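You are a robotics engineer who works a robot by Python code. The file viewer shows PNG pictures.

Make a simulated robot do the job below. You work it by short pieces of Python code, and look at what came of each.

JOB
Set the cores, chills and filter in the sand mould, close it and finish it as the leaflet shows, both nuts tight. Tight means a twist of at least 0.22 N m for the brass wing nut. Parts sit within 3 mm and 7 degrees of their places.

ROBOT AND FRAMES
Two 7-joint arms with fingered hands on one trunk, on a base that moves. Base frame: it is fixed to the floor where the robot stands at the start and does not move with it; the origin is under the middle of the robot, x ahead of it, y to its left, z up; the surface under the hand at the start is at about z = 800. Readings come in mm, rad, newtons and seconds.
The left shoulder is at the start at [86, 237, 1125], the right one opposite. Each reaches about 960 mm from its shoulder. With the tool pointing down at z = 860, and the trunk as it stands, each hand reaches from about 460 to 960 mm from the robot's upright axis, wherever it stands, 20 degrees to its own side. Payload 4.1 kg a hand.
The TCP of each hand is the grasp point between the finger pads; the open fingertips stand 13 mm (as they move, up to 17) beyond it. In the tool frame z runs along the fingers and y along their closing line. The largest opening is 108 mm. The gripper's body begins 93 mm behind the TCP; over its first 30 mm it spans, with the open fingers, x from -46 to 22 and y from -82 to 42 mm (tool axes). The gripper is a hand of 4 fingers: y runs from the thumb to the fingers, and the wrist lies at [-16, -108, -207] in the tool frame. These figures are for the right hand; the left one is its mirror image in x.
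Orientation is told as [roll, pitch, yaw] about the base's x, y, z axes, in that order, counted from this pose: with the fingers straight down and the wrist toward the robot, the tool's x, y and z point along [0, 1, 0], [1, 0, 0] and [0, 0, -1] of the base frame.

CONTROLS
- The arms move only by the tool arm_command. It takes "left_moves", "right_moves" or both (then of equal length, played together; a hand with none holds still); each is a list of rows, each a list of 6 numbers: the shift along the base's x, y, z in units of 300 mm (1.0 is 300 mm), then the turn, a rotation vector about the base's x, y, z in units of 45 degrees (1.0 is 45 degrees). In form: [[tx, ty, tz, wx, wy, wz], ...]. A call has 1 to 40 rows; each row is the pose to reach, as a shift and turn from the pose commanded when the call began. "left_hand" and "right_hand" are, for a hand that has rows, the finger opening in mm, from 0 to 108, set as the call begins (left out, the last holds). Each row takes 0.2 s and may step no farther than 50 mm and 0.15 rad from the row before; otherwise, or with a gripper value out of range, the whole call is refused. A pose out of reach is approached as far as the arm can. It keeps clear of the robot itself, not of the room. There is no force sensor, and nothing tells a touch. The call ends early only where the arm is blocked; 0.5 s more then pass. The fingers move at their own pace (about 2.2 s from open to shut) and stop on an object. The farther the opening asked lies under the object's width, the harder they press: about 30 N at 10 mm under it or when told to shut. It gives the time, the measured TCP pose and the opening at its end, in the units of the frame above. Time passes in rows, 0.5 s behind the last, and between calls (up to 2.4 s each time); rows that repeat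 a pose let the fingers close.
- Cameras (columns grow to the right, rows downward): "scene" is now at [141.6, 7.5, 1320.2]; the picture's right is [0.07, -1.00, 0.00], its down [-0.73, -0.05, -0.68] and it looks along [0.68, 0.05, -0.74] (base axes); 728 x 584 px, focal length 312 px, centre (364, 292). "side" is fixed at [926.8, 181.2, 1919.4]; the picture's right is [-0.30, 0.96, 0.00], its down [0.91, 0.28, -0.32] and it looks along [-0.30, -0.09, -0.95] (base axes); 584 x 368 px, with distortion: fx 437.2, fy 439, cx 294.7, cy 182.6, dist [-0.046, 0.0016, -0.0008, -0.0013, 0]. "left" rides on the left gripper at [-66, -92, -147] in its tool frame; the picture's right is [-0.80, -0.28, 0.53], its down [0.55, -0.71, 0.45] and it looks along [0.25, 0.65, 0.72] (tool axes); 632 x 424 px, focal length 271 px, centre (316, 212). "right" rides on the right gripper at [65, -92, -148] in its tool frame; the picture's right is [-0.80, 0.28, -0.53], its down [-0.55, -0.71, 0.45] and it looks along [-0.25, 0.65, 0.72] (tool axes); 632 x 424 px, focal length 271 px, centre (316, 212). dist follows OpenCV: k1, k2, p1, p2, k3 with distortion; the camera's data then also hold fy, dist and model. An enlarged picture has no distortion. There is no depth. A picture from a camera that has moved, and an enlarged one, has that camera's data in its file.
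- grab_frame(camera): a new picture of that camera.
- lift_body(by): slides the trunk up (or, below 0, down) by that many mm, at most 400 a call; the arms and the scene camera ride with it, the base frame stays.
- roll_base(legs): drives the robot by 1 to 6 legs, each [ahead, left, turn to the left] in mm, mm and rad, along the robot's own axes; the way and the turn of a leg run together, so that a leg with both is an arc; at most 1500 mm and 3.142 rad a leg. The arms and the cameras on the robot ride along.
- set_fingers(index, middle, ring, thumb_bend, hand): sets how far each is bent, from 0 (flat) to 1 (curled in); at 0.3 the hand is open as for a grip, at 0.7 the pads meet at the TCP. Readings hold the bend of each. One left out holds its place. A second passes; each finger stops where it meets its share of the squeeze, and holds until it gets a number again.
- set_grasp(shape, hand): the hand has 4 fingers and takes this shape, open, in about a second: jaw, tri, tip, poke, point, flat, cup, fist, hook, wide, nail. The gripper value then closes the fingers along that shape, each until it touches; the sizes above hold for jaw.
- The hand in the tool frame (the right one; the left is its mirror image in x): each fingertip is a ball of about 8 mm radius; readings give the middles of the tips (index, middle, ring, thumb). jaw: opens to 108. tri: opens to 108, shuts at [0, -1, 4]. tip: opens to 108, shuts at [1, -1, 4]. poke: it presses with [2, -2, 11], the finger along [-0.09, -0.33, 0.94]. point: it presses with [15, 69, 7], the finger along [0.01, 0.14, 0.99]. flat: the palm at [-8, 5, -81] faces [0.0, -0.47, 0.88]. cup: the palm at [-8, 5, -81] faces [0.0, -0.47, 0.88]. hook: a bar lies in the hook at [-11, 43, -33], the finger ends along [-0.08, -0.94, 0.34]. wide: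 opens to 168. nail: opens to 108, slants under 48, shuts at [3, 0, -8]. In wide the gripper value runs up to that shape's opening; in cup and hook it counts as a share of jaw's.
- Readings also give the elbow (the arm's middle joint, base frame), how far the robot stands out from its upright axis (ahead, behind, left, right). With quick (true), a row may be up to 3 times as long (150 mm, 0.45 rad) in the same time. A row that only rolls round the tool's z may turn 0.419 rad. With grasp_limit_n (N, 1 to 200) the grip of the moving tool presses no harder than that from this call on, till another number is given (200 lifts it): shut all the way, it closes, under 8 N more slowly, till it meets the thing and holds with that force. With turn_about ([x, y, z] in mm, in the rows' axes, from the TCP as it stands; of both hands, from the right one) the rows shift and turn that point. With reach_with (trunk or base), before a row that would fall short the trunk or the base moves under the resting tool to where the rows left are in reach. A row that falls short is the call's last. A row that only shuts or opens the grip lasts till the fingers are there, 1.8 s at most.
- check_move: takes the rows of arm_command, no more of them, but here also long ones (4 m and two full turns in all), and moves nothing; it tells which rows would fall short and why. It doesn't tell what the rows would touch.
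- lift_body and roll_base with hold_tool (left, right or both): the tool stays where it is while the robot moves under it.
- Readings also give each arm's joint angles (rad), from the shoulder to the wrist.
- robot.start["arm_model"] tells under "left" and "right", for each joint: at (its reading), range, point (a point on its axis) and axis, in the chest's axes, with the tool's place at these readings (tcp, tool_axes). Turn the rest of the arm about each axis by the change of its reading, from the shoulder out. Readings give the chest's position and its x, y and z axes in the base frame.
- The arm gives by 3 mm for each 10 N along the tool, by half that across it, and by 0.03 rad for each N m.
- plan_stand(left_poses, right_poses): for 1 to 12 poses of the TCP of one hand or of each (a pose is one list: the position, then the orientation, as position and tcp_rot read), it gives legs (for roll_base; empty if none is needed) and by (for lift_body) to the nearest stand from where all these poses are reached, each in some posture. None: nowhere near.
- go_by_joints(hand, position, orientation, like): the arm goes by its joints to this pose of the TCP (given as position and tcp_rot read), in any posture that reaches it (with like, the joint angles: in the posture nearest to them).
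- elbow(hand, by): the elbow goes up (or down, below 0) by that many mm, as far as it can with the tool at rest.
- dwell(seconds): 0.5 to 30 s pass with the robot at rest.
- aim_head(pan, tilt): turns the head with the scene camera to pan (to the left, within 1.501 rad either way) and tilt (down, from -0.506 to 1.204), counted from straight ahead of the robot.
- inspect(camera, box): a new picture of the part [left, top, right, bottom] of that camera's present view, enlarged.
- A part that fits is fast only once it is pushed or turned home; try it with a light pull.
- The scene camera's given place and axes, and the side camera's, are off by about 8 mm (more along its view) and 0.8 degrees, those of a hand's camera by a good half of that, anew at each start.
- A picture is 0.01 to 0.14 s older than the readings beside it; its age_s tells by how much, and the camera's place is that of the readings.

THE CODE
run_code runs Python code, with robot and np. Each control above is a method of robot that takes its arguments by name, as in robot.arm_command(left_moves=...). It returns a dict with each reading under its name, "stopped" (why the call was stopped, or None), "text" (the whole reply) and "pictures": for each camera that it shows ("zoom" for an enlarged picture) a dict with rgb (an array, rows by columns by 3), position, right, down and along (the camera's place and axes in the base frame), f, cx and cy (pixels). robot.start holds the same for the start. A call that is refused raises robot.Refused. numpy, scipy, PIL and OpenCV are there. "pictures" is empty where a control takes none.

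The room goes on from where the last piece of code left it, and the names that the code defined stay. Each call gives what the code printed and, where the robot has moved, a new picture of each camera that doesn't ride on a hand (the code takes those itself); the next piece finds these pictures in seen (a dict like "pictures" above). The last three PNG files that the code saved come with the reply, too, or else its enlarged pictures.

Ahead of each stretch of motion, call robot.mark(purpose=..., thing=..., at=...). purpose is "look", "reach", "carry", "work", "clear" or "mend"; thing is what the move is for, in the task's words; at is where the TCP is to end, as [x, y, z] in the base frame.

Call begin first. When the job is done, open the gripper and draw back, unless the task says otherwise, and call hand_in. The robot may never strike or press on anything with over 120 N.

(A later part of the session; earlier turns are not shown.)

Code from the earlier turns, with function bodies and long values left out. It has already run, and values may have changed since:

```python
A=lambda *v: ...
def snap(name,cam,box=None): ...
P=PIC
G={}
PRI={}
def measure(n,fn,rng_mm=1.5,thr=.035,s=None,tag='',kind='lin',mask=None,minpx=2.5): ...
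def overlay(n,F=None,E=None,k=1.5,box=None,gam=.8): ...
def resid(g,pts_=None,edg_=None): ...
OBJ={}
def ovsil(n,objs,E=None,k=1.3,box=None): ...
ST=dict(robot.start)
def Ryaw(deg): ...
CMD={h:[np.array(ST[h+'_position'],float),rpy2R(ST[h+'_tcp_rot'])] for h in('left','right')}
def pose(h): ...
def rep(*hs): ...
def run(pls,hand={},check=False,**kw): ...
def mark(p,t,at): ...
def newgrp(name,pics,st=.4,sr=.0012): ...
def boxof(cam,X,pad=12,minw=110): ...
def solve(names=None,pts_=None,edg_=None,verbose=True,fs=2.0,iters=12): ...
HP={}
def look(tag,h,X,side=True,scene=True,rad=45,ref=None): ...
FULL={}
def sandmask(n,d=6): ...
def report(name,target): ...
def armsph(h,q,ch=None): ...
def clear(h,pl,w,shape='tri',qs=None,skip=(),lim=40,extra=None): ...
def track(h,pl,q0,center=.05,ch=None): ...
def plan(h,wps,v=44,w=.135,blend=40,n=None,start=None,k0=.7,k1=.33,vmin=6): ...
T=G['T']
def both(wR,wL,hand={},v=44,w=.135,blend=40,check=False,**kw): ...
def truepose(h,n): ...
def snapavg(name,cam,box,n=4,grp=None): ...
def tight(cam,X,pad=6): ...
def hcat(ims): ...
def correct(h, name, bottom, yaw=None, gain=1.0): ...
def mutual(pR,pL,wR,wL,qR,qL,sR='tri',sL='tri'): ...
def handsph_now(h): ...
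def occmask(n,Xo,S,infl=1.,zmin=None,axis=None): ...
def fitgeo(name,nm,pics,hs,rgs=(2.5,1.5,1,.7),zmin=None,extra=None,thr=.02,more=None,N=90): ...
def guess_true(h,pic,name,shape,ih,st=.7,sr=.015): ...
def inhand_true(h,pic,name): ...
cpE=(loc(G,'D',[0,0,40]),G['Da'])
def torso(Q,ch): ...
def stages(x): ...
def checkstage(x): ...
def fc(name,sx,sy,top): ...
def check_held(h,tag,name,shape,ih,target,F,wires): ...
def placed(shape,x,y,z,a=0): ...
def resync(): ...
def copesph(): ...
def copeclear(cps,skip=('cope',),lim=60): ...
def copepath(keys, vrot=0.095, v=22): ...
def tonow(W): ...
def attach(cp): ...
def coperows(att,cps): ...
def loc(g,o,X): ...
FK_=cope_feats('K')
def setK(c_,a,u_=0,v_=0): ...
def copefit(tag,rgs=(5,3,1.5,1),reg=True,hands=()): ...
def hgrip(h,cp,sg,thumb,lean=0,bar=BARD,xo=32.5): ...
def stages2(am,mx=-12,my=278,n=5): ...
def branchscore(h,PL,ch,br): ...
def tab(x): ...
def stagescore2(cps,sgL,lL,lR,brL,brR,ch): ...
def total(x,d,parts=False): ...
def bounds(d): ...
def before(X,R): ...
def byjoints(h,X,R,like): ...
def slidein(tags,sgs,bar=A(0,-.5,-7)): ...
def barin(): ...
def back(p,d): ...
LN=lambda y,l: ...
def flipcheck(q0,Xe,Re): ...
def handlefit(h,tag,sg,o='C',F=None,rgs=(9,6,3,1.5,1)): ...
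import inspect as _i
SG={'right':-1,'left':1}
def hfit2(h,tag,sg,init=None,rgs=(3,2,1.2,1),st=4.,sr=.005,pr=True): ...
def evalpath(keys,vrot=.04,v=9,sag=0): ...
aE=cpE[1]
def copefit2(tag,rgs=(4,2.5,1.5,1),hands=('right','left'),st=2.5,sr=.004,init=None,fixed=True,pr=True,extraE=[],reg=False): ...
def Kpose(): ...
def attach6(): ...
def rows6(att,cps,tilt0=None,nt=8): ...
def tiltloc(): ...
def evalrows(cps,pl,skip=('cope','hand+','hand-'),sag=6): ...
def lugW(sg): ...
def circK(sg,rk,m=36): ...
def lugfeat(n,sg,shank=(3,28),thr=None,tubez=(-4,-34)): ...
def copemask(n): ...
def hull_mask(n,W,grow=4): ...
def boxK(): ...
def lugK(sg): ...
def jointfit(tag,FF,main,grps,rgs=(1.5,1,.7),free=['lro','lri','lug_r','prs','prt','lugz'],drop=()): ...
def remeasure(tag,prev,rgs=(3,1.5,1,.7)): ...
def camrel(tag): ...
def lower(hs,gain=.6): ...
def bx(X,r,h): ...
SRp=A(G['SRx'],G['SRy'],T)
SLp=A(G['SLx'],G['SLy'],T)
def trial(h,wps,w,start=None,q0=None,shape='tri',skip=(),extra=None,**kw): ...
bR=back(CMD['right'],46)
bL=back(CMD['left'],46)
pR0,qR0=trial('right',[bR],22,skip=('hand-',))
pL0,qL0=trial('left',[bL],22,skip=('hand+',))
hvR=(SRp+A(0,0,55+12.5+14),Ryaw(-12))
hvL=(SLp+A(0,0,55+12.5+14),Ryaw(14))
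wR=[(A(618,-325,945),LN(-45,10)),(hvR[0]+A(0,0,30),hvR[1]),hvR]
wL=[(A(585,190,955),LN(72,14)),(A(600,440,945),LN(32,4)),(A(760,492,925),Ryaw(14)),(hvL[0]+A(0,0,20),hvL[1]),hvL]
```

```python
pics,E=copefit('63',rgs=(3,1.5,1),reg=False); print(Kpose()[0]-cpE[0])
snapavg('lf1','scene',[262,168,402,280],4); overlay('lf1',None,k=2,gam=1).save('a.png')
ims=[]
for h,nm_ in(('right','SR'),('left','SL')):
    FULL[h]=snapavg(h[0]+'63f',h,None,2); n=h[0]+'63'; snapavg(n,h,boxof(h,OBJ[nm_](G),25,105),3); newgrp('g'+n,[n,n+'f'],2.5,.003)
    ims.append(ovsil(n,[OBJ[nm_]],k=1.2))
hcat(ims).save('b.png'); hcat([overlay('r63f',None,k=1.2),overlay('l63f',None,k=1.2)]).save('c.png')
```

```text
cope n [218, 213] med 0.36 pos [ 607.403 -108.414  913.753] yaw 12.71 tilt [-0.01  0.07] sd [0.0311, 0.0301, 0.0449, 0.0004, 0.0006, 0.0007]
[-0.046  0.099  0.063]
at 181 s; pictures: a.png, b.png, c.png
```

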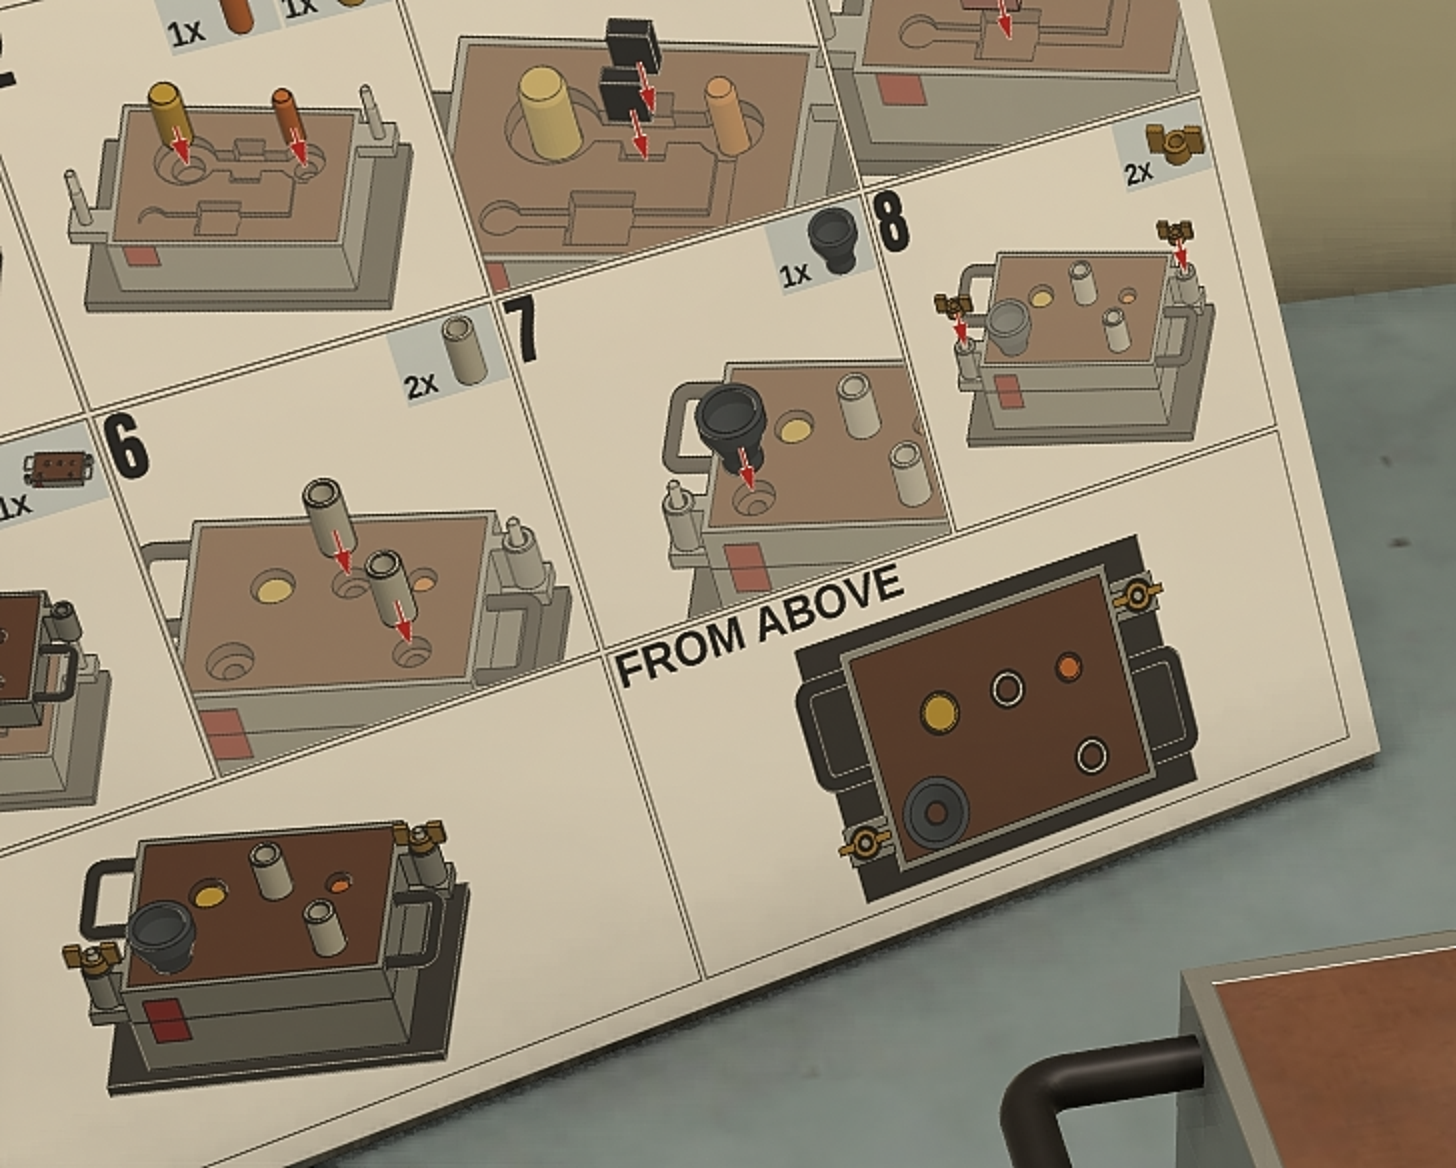

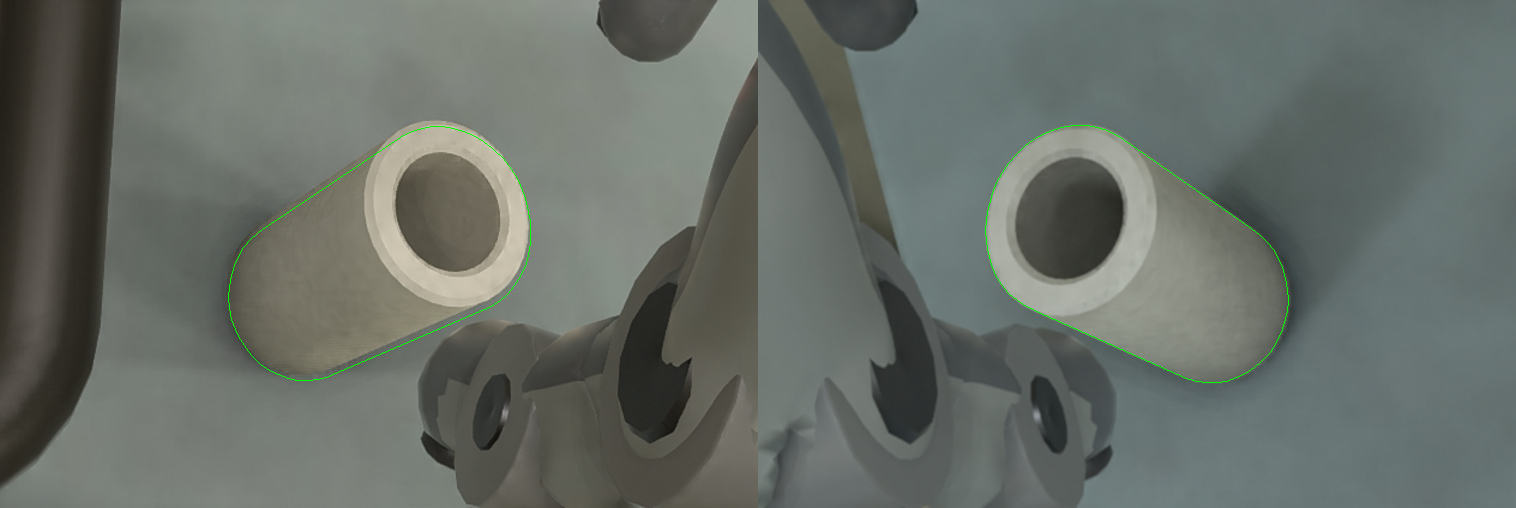

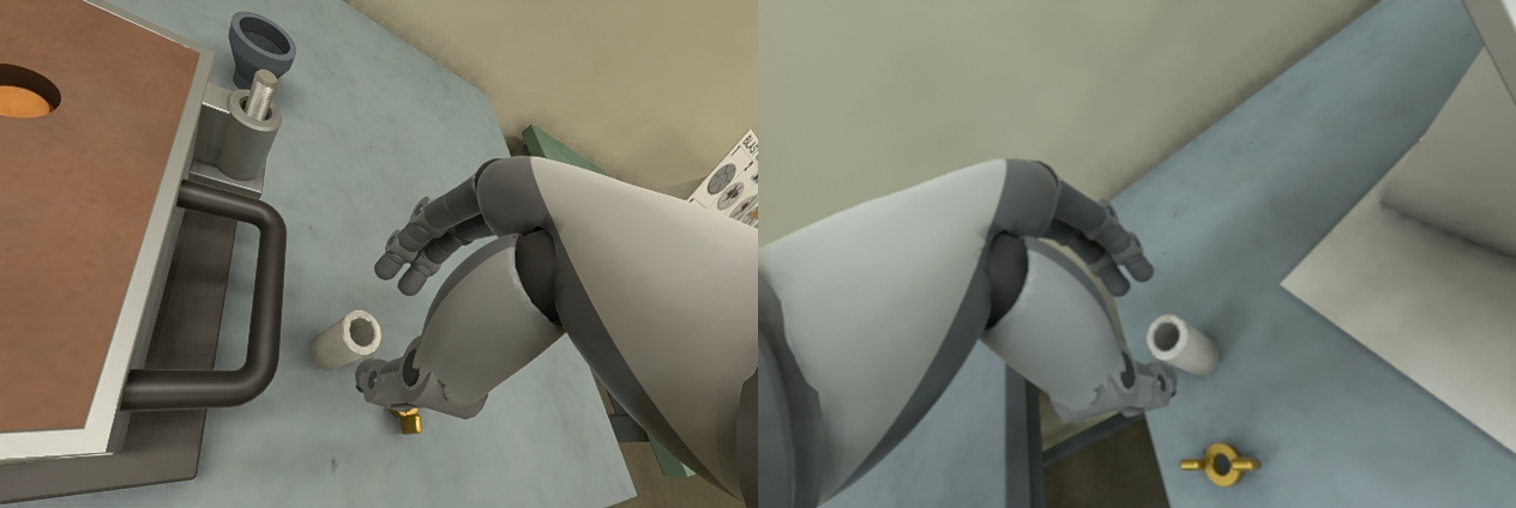

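```python
tgt={}
for h,nm_ in(('right','SR'),('left','SL')):
    n=h[0]+'63'; nm=[f'g{n}:{i}' for i in range(6)]
    for k in nm[:3]: PRI[k]=(0,1.5)
    for k in nm[3:]: PRI[k]=(0,.002)
    E=fitgeo(nm_,nm,[n],[h],rgs=(2.5,1.5,1))
    X,R=truepose(h,n); S0=A(G[nm_+'x'],G[nm_+'y'],T+39); want=S0-R@A(-.4 if h=='right' else .4,-2.5,0); want[2]=T+39
    print(h,'true-read',X-pose(h)[0],'true-cmd',X-CMD[h][0]); tgt[h]=CMD[h][0]+(want-X)
    print(tgt[h])
snapavg('l63N','left',tight('left',bx((729,484),32,28)),4,'gl63'); snapavg('r63N','right',tight('right',bx((603,-402),32,28)),4,'gr63')
for nm_,X in(('NR',(603,-402)),('NL',(729,484))):
    for cam,pre in(('scene','s'),('side','d')):
        FULL[cam]=snap(cam+'F',cam); snapavg(pre+'63'+nm_,cam,tight(cam,bx(X,32,28)),4)
hcat([overlay('l63N',None,k=1.2),overlay('r63N',None,k=1.2)]).save('a.png')
hcat([overlay('s62NR',None,k=1),overlay('s62NL',None,k=1)]).save('b.png')
```

```text
fit n [('r63', 78)] med 0.15 sd [0.386, 0.358, 0.488, 0.002, 0.002, 0.002]
right true-read [-0.621 -0.619 -0.133] true-cmd [ 2.547 -1.599 -1.198]
[ 626.112 -333.367  842.263]
fit n [('l63', 90)] med 0.16 sd [0.401, 0.355, 0.494, 0.002, 0.002, 0.002]
left true-read [ 0.354  0.326 -0.331] true-cmd [ 0.361 -0.629  0.203]
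[799.954 488.495 840.862]
at 181 s; pictures: a.png, b.png
```

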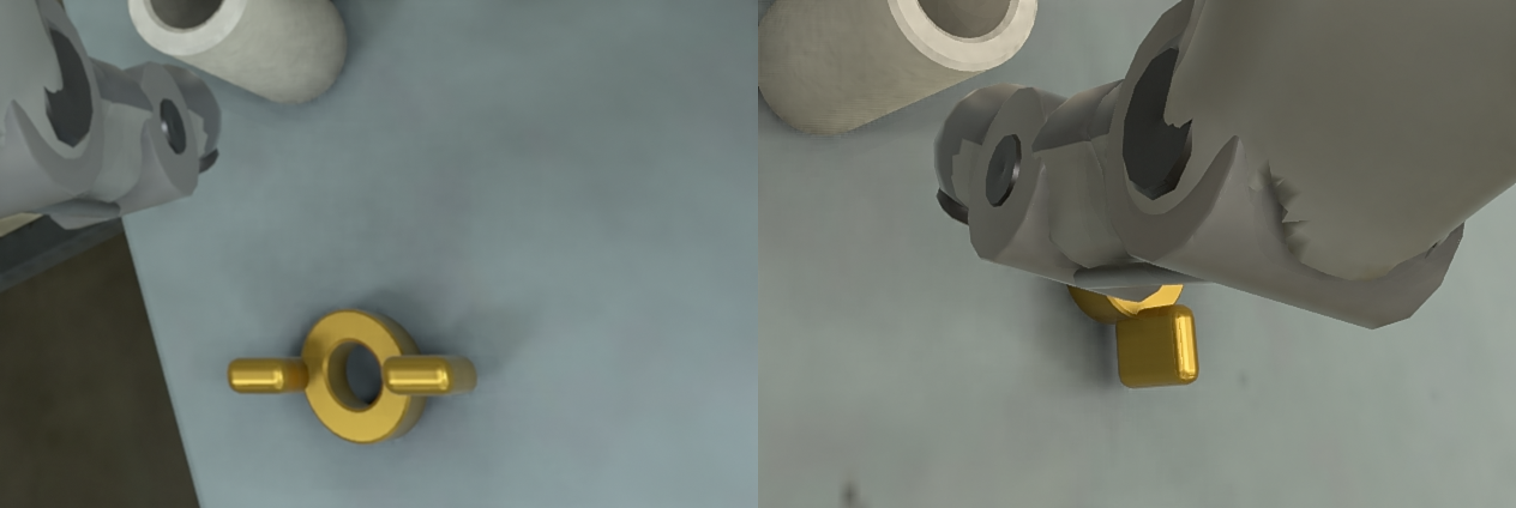

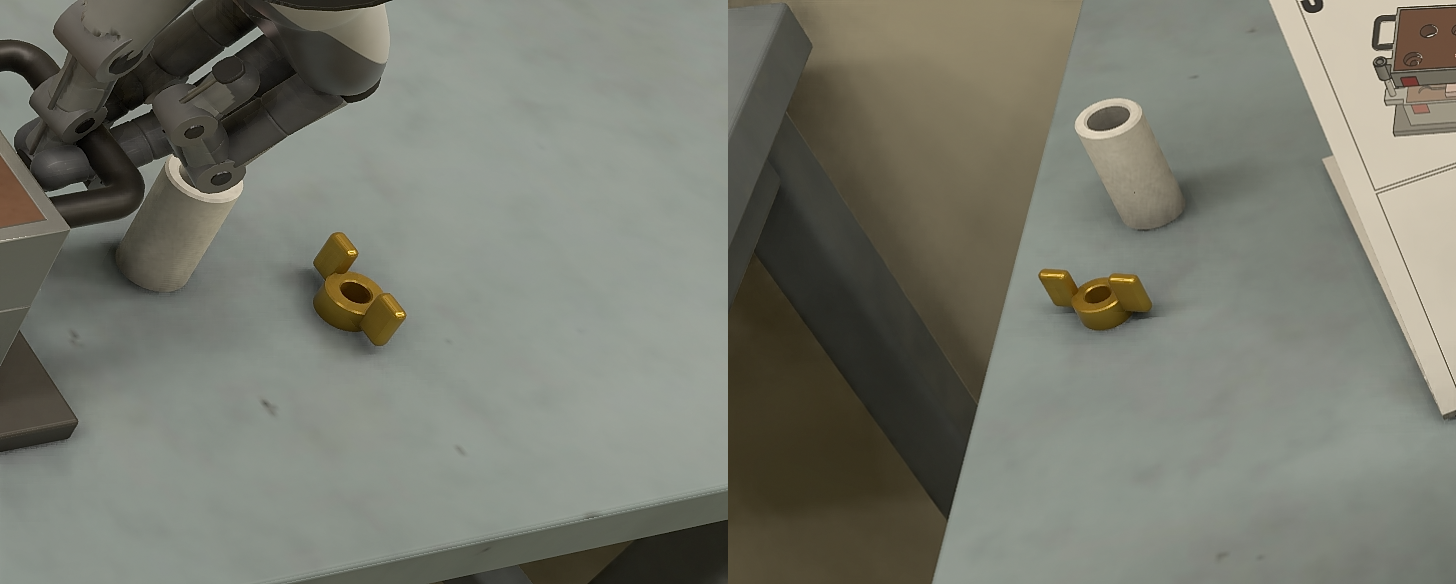

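```python
both([(tgt['right'],None)],[(tgt['left'],None)],v=16); rep('left','right')
run({'right':[tuple(CMD['right'])],'left':[tuple(CMD['left'])]},{'right':0,'left':0},grasp_limit_n=12); rep('left','right')
ims=[]
for h,nm_ in(('right','SR'),('left','SL')):
    FULL[h]=snap(h[0]+'64f',h); n=h[0]+'64'; snapavg(n,h,boxof(h,OBJ[nm_](G),25,105),2); ims.append(ovsil(n,[OBJ[nm_]],k=1.2))
hcat(ims).save('a.png')
```

```text
t=182.1 left pos [800.2 487.7 840.9] rpy° [-0.11 -0.17 13.87] err [ 0.246 -0.795  0.038] [-0.07 -0.19 -0.13] w 48.7 
   q [1.274, 1.093, -1.669, 0.923, -1.581, 0.576, -2.588] tips [[-9.0, 31.7, 4.7], [9.1, 33.5, 3.5], [27.5, -6.9, -60.0], [2.8, -33.2, 2.8]] chest [-2.4, 52.6, 1185.3]
t=182.1 right pos [ 627.5 -333.7  841.1] rpy° [  0.06   0.   -12.38] err [ 1.388 -0.333 -1.163] [ 0.06 -0.01 -0.38] w 49.5 
   q [1.312, 1.276, -1.873, 1.941, 0.543, -0.791, 1.717] tips [[9.3, 31.1, 3.5], [-9.7, 31.8, 3.9], [-27.9, -8.8, -60.0], [-2.8, -32.2, 1.8]] chest [-2.4, 52.6, 1185.3]
t=184.2 left pos [800.1 487.6 841. ] rpy° [-0.11 -0.17 13.87] err [ 0.146 -0.895  0.138] [-0.07 -0.19 -0.13] w 22.2 
   q [1.274, 1.093, -1.67, 0.923, -1.581, 0.576, -2.588] tips [[-9.5, 17.9, 3.6], [9.8, 17.8, 3.4], [27.9, -6.6, -64.9], [1.3, -18.2, 2.8]] chest [-2.4, 52.6, 1185.3]
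t=184.2 right pos [ 627.6 -333.8  841.5] rpy° [  0.06   0.   -12.38] err [ 1.488 -0.433 -0.763] [ 0.06 -0.01 -0.38] w 19.5 
   q [1.312, 1.276, -1.873, 1.941, 0.543, -0.791, 1.717] tips [[8.6, 17.1, 4.3], [-10.2, 17.7, 4.2], [-27.4, -6.6, -67.2], [-0.6, -19.3, 2.4]] chest [-2.4, 52.6, 1185.3]
at 184 s; pictures: scene, side, a.png
```

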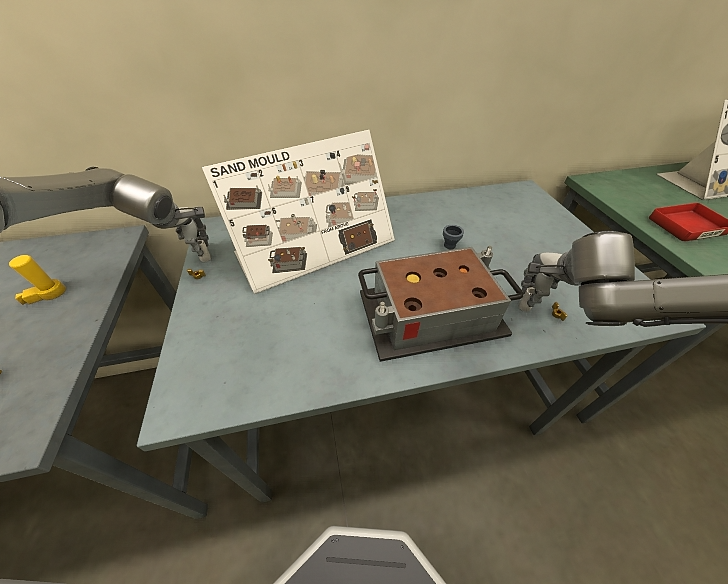

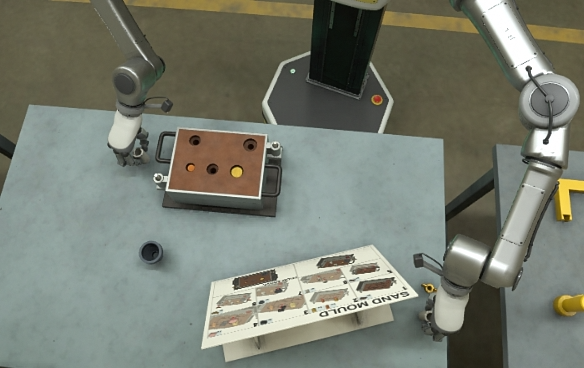

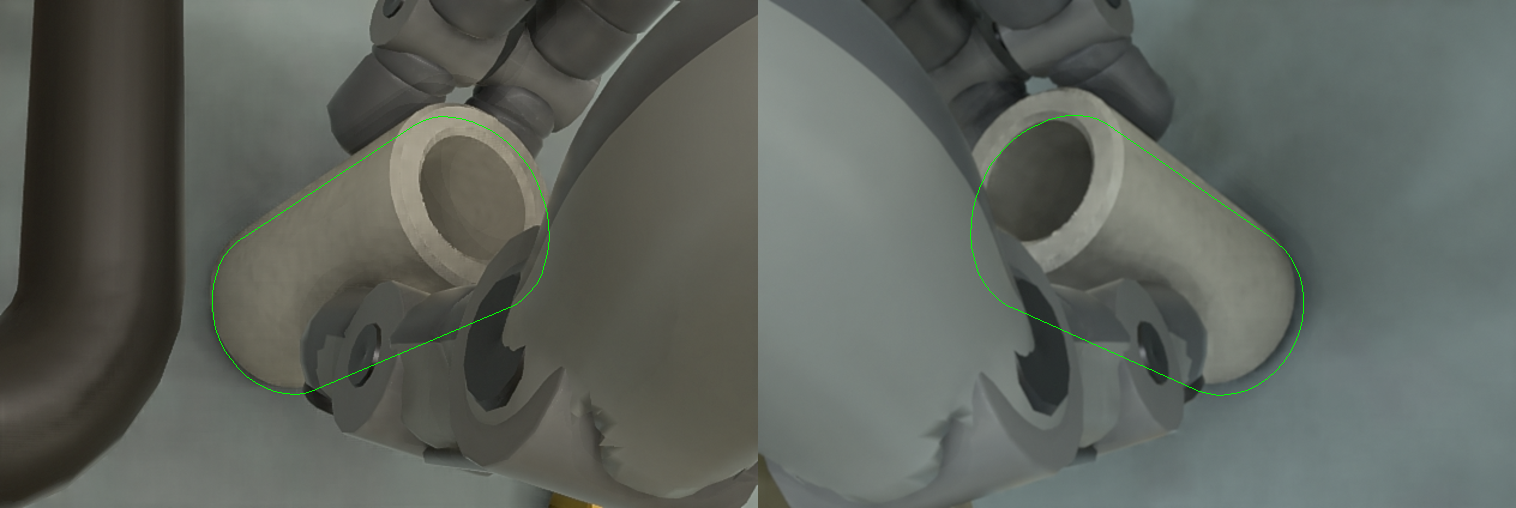

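```python
Kz=G['Kz']; seatR=loc(G,'K',[-52,-65,0]); seatL=loc(G,'K',[20,-10,0]); seatC=loc(G,'K',[-52,75,0])
print({k:round(G[k],2) for k in G if k[:2] in('sl','cu') or k[:1]=='s' and k[1:2] in '12'}); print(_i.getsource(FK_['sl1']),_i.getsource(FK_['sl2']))
exS=np.array([(0,-1,z,14) for z in(-2,10,25)],float)
RR=CMD['right'][1]; RL=Ryaw(0)
hR=seatR+A(0,0,39+8)-RR@A(-.4,-1,0)
wR=[(CMD['right'][0]+A(0,0,40),None),(A(618,-325,975),None),(hR+A(2,-12,26),None),(hR,None)]
wL=[(CMD['left'][0]+A(0,0,60),None),(A(690,490,930),Ryaw(12)),(A(575,400,965),Ryaw(8)),(A(585,150,990),RL)]
pR,qR=trial('right',wR,22,extra=exS,skip=('SR',),blend=[20,35,20]); pL,qL=trial('left',wL,22,extra=exS,skip=('SL',),blend=[30,60,80])
n=max(len(pR),len(pL)); pR=plan('right',wR,blend=[20,35,20],n=n); pL=plan('left',wL,blend=[30,60,80],n=n)
print(mutual(pR,pL,22,22,track('right',pR,ST['right_joint angles'])[0],track('left',pL,ST['left_joint angles'])[0]))
```

```text
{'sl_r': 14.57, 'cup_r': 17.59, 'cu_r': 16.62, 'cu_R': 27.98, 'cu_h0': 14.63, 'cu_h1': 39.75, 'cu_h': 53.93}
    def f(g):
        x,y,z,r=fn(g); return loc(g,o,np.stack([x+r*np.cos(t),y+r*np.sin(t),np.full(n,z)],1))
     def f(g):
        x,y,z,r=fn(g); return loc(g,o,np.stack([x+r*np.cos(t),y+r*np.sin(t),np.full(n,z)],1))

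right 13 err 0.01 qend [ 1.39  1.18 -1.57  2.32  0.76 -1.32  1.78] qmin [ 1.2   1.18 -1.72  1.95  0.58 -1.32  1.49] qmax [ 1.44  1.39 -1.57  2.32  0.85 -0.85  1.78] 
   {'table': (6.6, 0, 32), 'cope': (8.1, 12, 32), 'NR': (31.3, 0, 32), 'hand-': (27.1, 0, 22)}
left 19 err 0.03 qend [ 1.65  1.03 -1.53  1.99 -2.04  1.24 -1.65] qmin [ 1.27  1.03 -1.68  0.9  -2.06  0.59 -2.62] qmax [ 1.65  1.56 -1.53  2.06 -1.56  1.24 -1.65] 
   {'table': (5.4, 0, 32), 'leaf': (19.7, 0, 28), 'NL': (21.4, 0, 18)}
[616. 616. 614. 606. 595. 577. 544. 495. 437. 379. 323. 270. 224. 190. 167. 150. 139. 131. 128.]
at 184 s; pictures: none, as the robot has not moved
```

```python
mark('carry','white sleeves to their seats in the cope',hR-A(0,0,20))
run({'right':pR,'left':pL}); rep('left','right')
def rim(name,rk,zk,m=40):
    th=np.linspace(0,2*np.pi,m,endpoint=False)
    def f(g):
        X,R,zc=HP[name](g); r=g[rk] if isinstance(rk,str) else rk(g); z=g[zk] if isinstance(zk,str) else zk(g)
        return np.c_[r*np.cos(th),r*np.sin(th),np.full(m,z-zc)]@R.T+X
    return f
def regK(pics,hs=('left','right'),extraS=None,rgs=(2.5,1.5,1)):
    S=np.vstack([handsph_now(h) for h in hs]+[armsph(h,A(*ST[h+'_joint angles'])) for h in hs]+([extraS] if extraS is not None else []))
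    Xo=loc(G,'K',[0,0,-10])
    for n in pics:
        cam=P[n]['cam']; k='g'+n; ns=[m for m in(n,n+'f') if m in P and not(cam=='side' and m!=n)]
        newgrp(k,ns,*({'scene':(.7,.0015),'side':(.3,.0005)}.get(cam,(1.5,.002))))
        Sx=S if cam in('scene','side') else np.vstack([handsph_now(cam)]+([extraS] if extraS is not None else []))
        for rg in rgs:
            E=[e for m in ns for t,f in FK_.items() if t[:3]!='lug' and t not in FILLED for e in [measure(m,f,rng_mm=rg,tag=t,mask=(lambda u,m1=sandmask(m),m2=occmask(m,Xo,Sx):m1(u) and m2(u)))] if e]
            solve([f'{k}:{i}' for i in range(6)],[],E,verbose=False)
        v=A(*[G[f'{k}:{i}'] for i in range(6)]); r=resid(G,[],E); print(n,'reg',len(r),np.median(abs(r)).round(2),v[:3].round(2),np.degrees(v[3:]).round(2))
FILLED=set()
def sph_of(X,r,zs): return np.array([(*(X+A(0,0,z)),r) for z in zs])
def check_on_cope(h,tag,name,shape,ih,seat,r=15,H=55,others=None):
    pics=look(tag,h,seat+A(0,0,20),rad=75); S=sph_of(seat,r+2,np.arange(8,H+10,8))
    regK(pics,extraS=S if others is None else np.vstack([S,others]))
    nm=guess_true(h,pics[0],name,shape,ih,st=1.5,sr=.04); report(name,seat); pz=[n+'z' for n in pics]
    for n in pz: snapavg(n,P[n[:-1]]['cam'],tight(P[n[:-1]]['cam'],np.vstack([OBJ[name](G),seat+A(0,0,-5)])),3,grp=P[n[:-1]].get('grp'))
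    return nm,pz
ihS=lambda h,R:(A(-.4 if h=='right' else .4,-1.5,3.8),R.T,39-3.8)
nm,pz=check_on_cope('right','65','s1','sv',ihS('right',RR),seatR)
hcat([ovsil(n,[OBJ['s1']],k=1) for n in pz[:2]]).save('a.png'); ovsil(pz[2],[OBJ['s1']],k=1.5).save('b.png')
```

```text
t=189.3 left pos [586.9 149.9 991.1] rpy° [ 0.   -0.06  0.11] err [ 1.9 -0.1  1.1] [ 0.   -0.06  0.11] w 21.8 
   q [1.709, 1.031, -1.593, 1.993, -2.032, 1.204, -1.614] tips [[-9.0, 17.3, 3.6], [8.9, 17.9, 4.5], [27.0, -4.8, -70.5], [1.3, -18.2, 2.8]] chest [-2.9, 53.1, 1186.0]
t=189.3 right pos [ 574.  -185.2  961.1] rpy° [  0.11   0.   -12.38] err [ 1.955 -2.118  0.29 ] [ 0.11 -0.02 -0.38] w 20.8 
   q [1.604, 1.19, -1.84, 2.323, 0.756, -1.194, 1.894] tips [[9.0, 15.8, 4.1], [-9.8, 17.6, 4.1], [-27.3, -4.5, -71.5], [-0.6, -19.3, 2.4]] chest [-2.9, 53.1, 1186.0]
r65 reg 239 0.32 [-0.92  1.31 -1.26] [0.13 0.15 0.09]
s65 reg 167 0.36 [-0.   -0.41  0.43] [-0.04  0.01 -0.02]
d65 reg 128 0.19 [ 0.03  0.08 -0.06] [-0.    0.01 -0.02]
bottom-target [ 0.15 -1.43  8.46] tilt° [ 0.06 -0.23] yaw-Da° -12.86
at 189 s; pictures: scene, side, a.png, b.png
```

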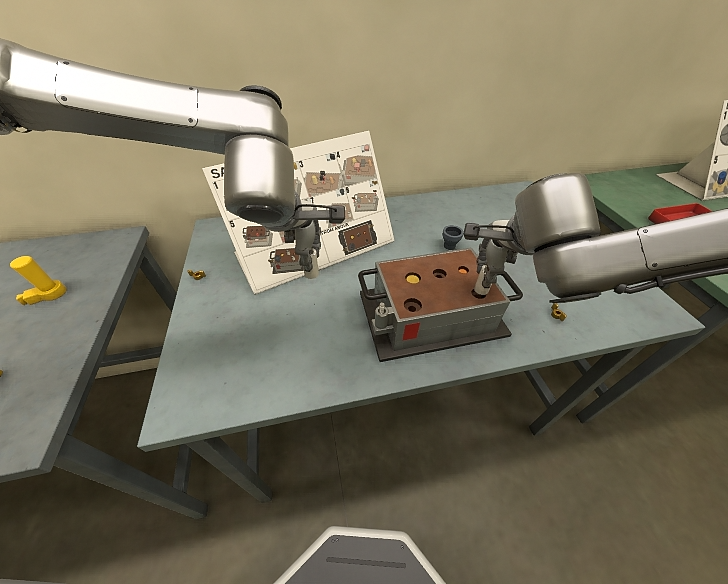

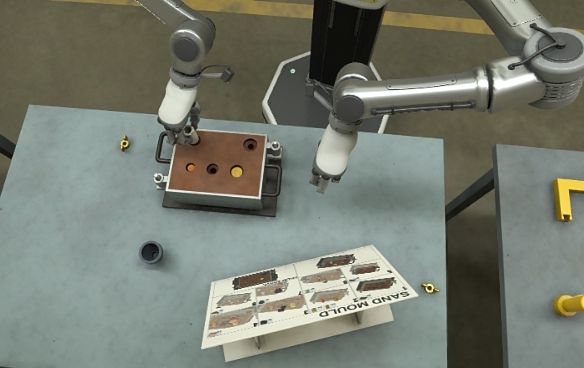

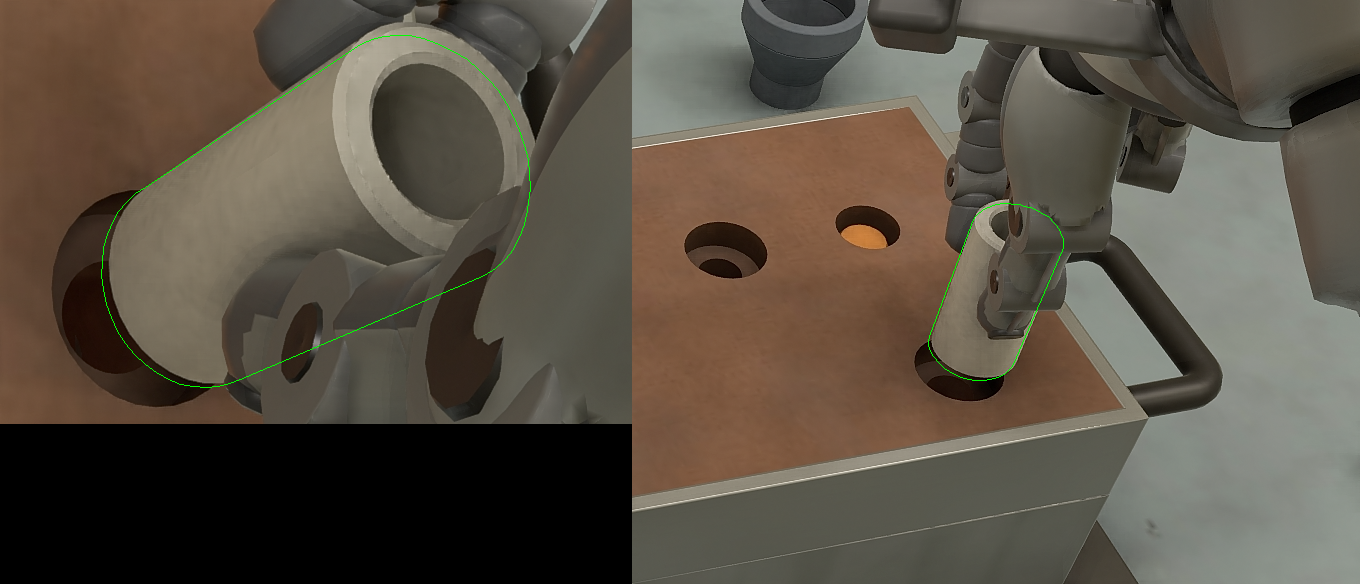

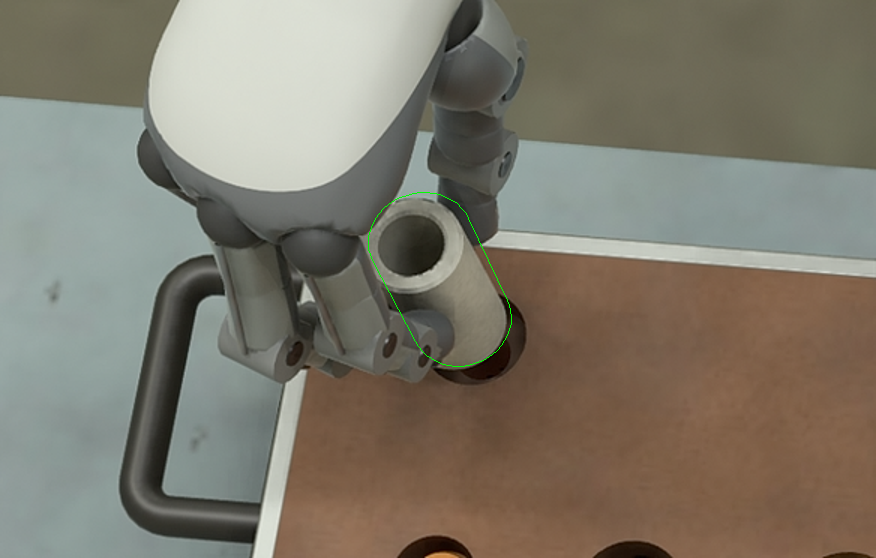

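```python
E=fitgeo('s1',nm[:5],pz,['right'],rgs=(2.5,1.5,1,.7)); report('s1',seatR)
hcat([ovsil(n,[OBJ['s1']],E,k=1) for n in pz[:2]]).save('a.png'); ovsil(pz[2],[OBJ['s1']],E,k=1.5).save('b.png')
print(inhand_true('right',pz[0][:-1],'s1'))
```

```text
fit n [('r65z', 57), ('s65z', 54), ('d65z', 53)] med 0.29 sd [0.058, 0.074, 0.088, 0.002, 0.002]
bottom-target [ 1.15 -2.54  8.22] tilt° [0.41 1.14] yaw-Da° -12.86
(array([-1.304,  0.582,  4.057]), array([[ 0.208,  0.978, -0.001],
       [ 0.978, -0.208,  0.025],
       [ 0.024, -0.006, -1.   ]]), 35.2)
at 189 s; pictures: a.png, b.png
```

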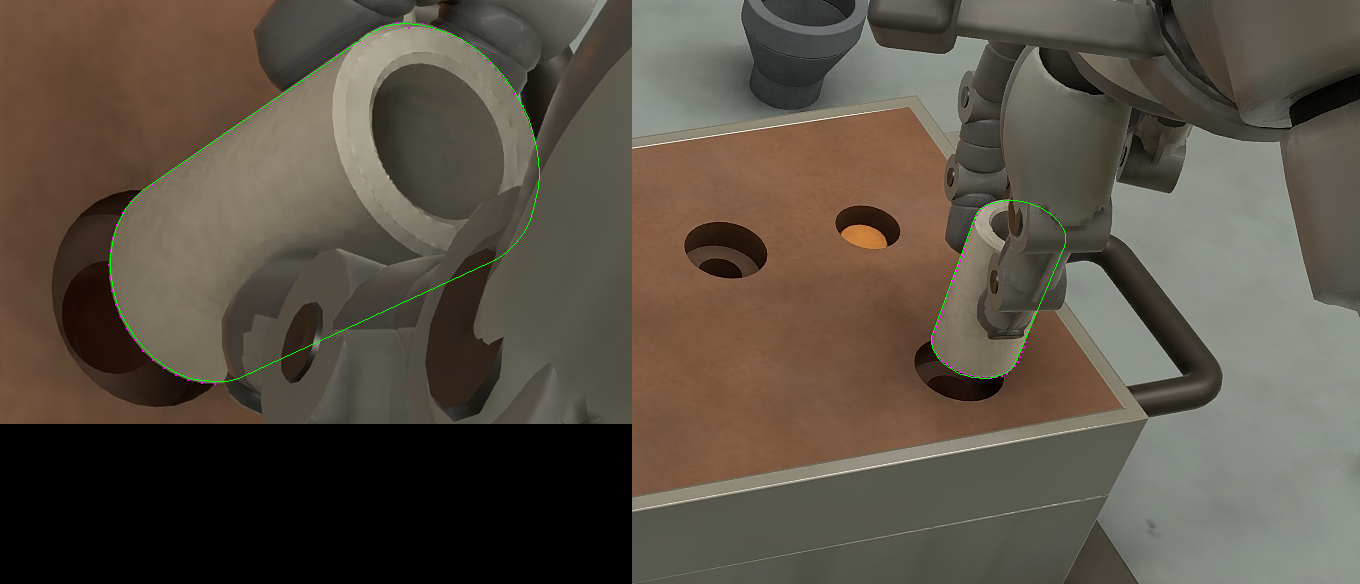

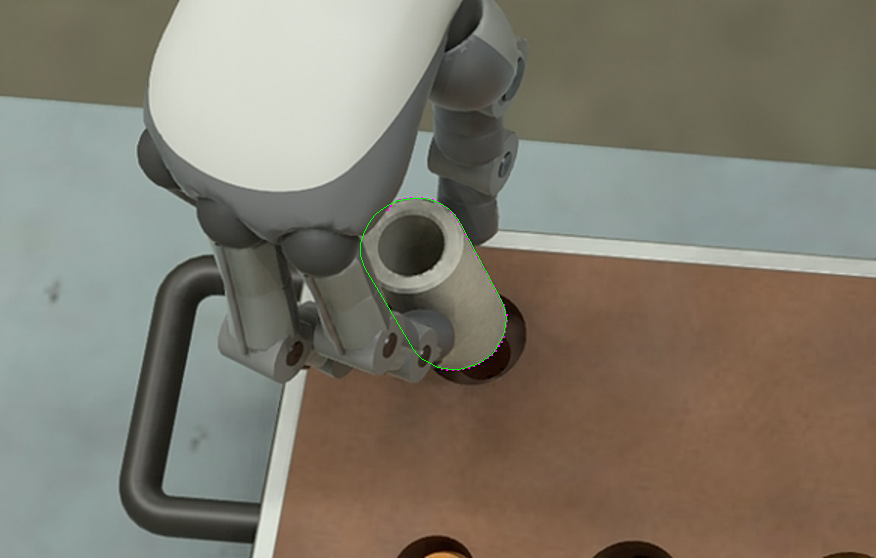

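```python
def approach(h,name,seat,z,tag,shape='sv',gain=1.,r=15,H=55,others=None,zmin=None):
    ih=inhand_true(h,LASTPIC[h],name); X,R=correct(h,name,seat+A(0,0,z)); X0,R0=CMD[h]
    if gain!=1: X=np.r_[X0[:2]+(X[:2]-X0[:2])*gain,X[2]]
    Xm=X.copy(); Xm[2]=X0[2]+.45*(X[2]-X0[2])
    run({h:[(Xm,R),(X,R)]})
    nm,pz=check_on_cope(h,tag,name,shape,ih,seat,r,H,others); LASTPIC[h]=pz[0][:-1]
    E=fitgeo(name,nm[:5],pz,[h],rgs=(1.5,1,.7),zmin=zmin); b=report(name,seat)
    hcat([ovsil(n,[OBJ[name]],E,k=1) for n in pz[:2]]).save('a.png'); ovsil(pz[2],[OBJ[name]],E,k=1.5).save('b.png'); return b
LASTPIC={'right':'r65'}
b=approach('right','s1',seatR,2.,'66')
```

```text
r66 reg 240 0.33 [ 0.37 -0.04  0.46] [0.17 0.17 0.04]
s66 reg 160 0.36 [ 0.02 -0.42  0.39] [-0.04  0.01 -0.01]
d66 reg 123 0.19 [ 0.03  0.08 -0.05] [-0.    0.01 -0.01]
bottom-target [-0.53 -1.68  0.51] tilt° [-0.12  0.28] yaw-Da° -12.71
fit n [('r66z', 57), ('s66z', 52), ('d66z', 52)] med 0.24 sd [0.057, 0.054, 0.088, 0.002, 0.002]
bottom-target [-1.42  0.15  1.  ] tilt° [-0.05  0.21] yaw-Da° -12.71
at 190 s; pictures: scene, side, a.png, b.png
```

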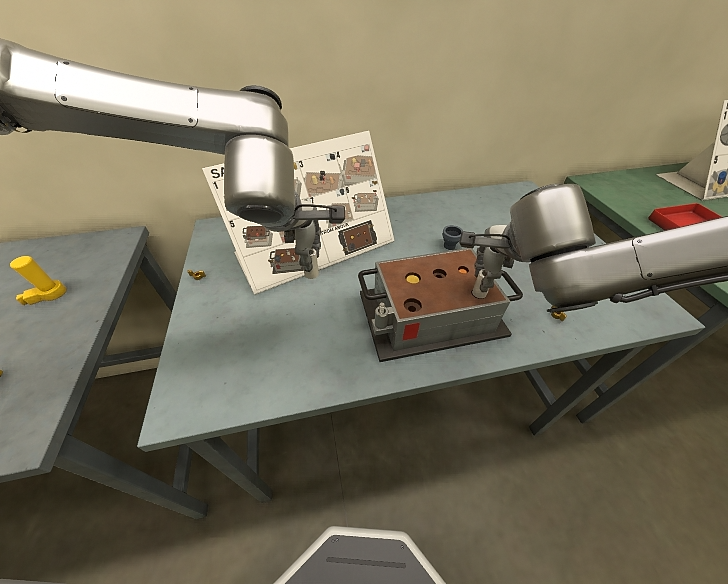

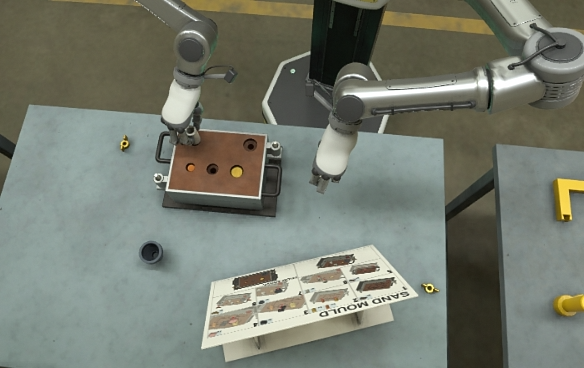

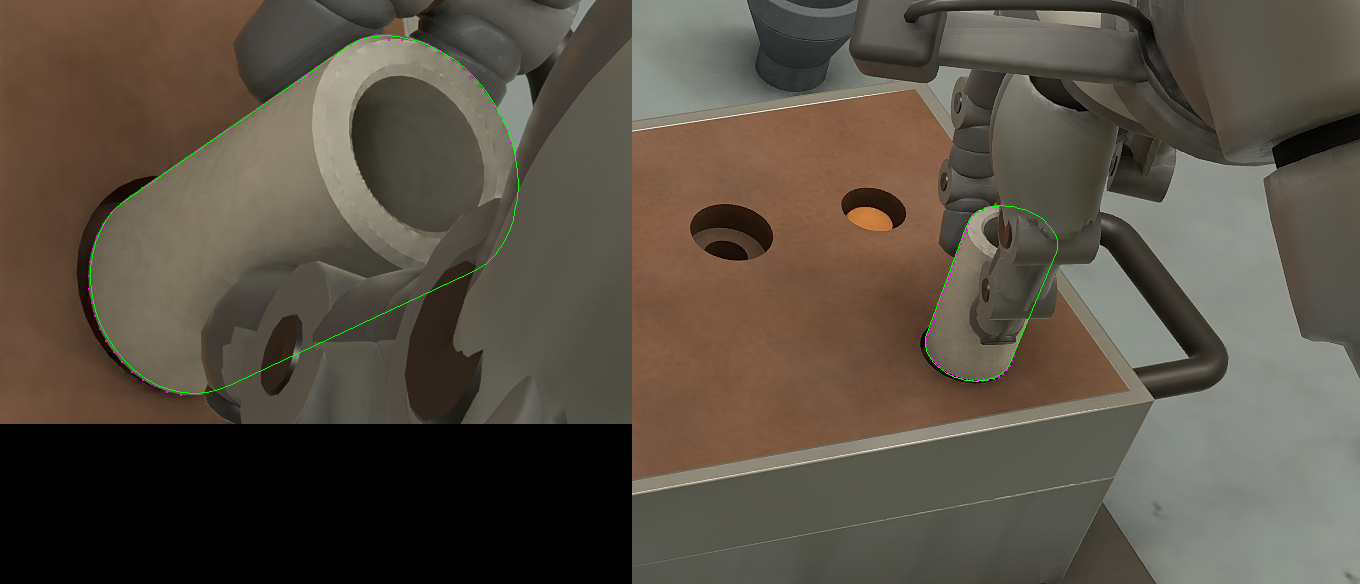

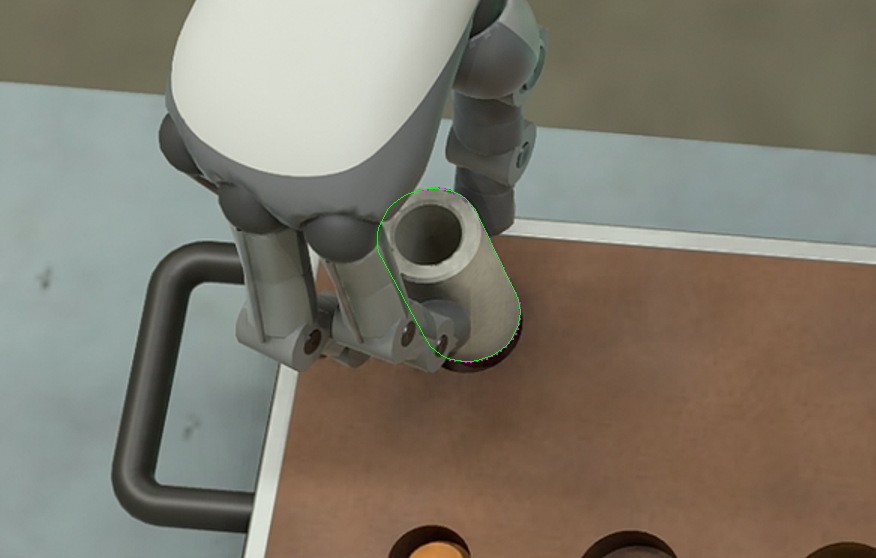

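```python
def insert(h,name,seat,b,tag,depth=13.5,gain=.85,shape='sv',r=15,H=55,others=None):
    ih=inhand_true(h,LASTPIC[h],name); X0,R0=CMD[h]; d=(seat-b); z0=b[2]-seat[2]; xy=A(d[0],d[1],0)*gain
    zs=[0,-(z0+.8),-(z0+3),-(z0+6),-(z0+9),-(z0+11.5),-(z0+depth)]
    run({h:[(X0+xy+A(0,0,z),R0) for z in zs]}); rep(h)
    nm,pz=check_on_cope(h,tag,name,shape,ih,seat,r,H,others); LASTPIC[h]=pz[0][:-1]
    E=fitgeo(name,nm[:5],pz,[h],rgs=(2,1.2,.7),zmin=seat[2]+2); b=report(name,seat)
    hcat([ovsil(n,[OBJ[name]],E,k=1) for n in pz[:2]]).save('a.png'); ovsil(pz[2],[OBJ[name]],E,k=1.5).save('b.png'); return b
b=insert('right','s1',seatR,b,'67')
```

```text
t=192.1 right pos [ 571.5 -181.8  940. ] rpy° [ -0.17  -0.92 -12.26] err [ 0.174 -1.409 -0.112] [ 0.05  0.27 -0.26] w 19.8 
   q [1.553, 1.164, -1.848, 2.314, 0.675, -1.213, 1.932] tips [[9.0, 15.8, 4.1], [-9.8, 17.6, 4.1], [-27.3, -4.5, -71.5], [-0.6, -19.3, 2.4]] chest [-3.3, 53.2, 1186.0]
r67 reg 232 0.35 [-1.31  0.14 -0.31] [0.1  0.18 0.11]
s67 reg 147 0.3 [-0.01 -0.25  0.27] [-0.03  0.02 -0.03]
d67 reg 122 0.22 [ 0.02  0.08 -0.04] [-0.    0.01 -0.01]
bottom-target [ -0.3    2.65 -12.73] tilt° [-0.02  0.24] yaw-Da° -12.79
fit n [('r67z', 32), ('s67z', 21), ('d67z', 27)] med 0.29 sd [0.127, 0.116, 0.134, 0.005, 0.008]
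bottom-target [  0.34   0.71 -12.4 ] tilt° [0.69 0.84] yaw-Da° -12.79
at 192 s; pictures: scene, side, a.png, b.png
```

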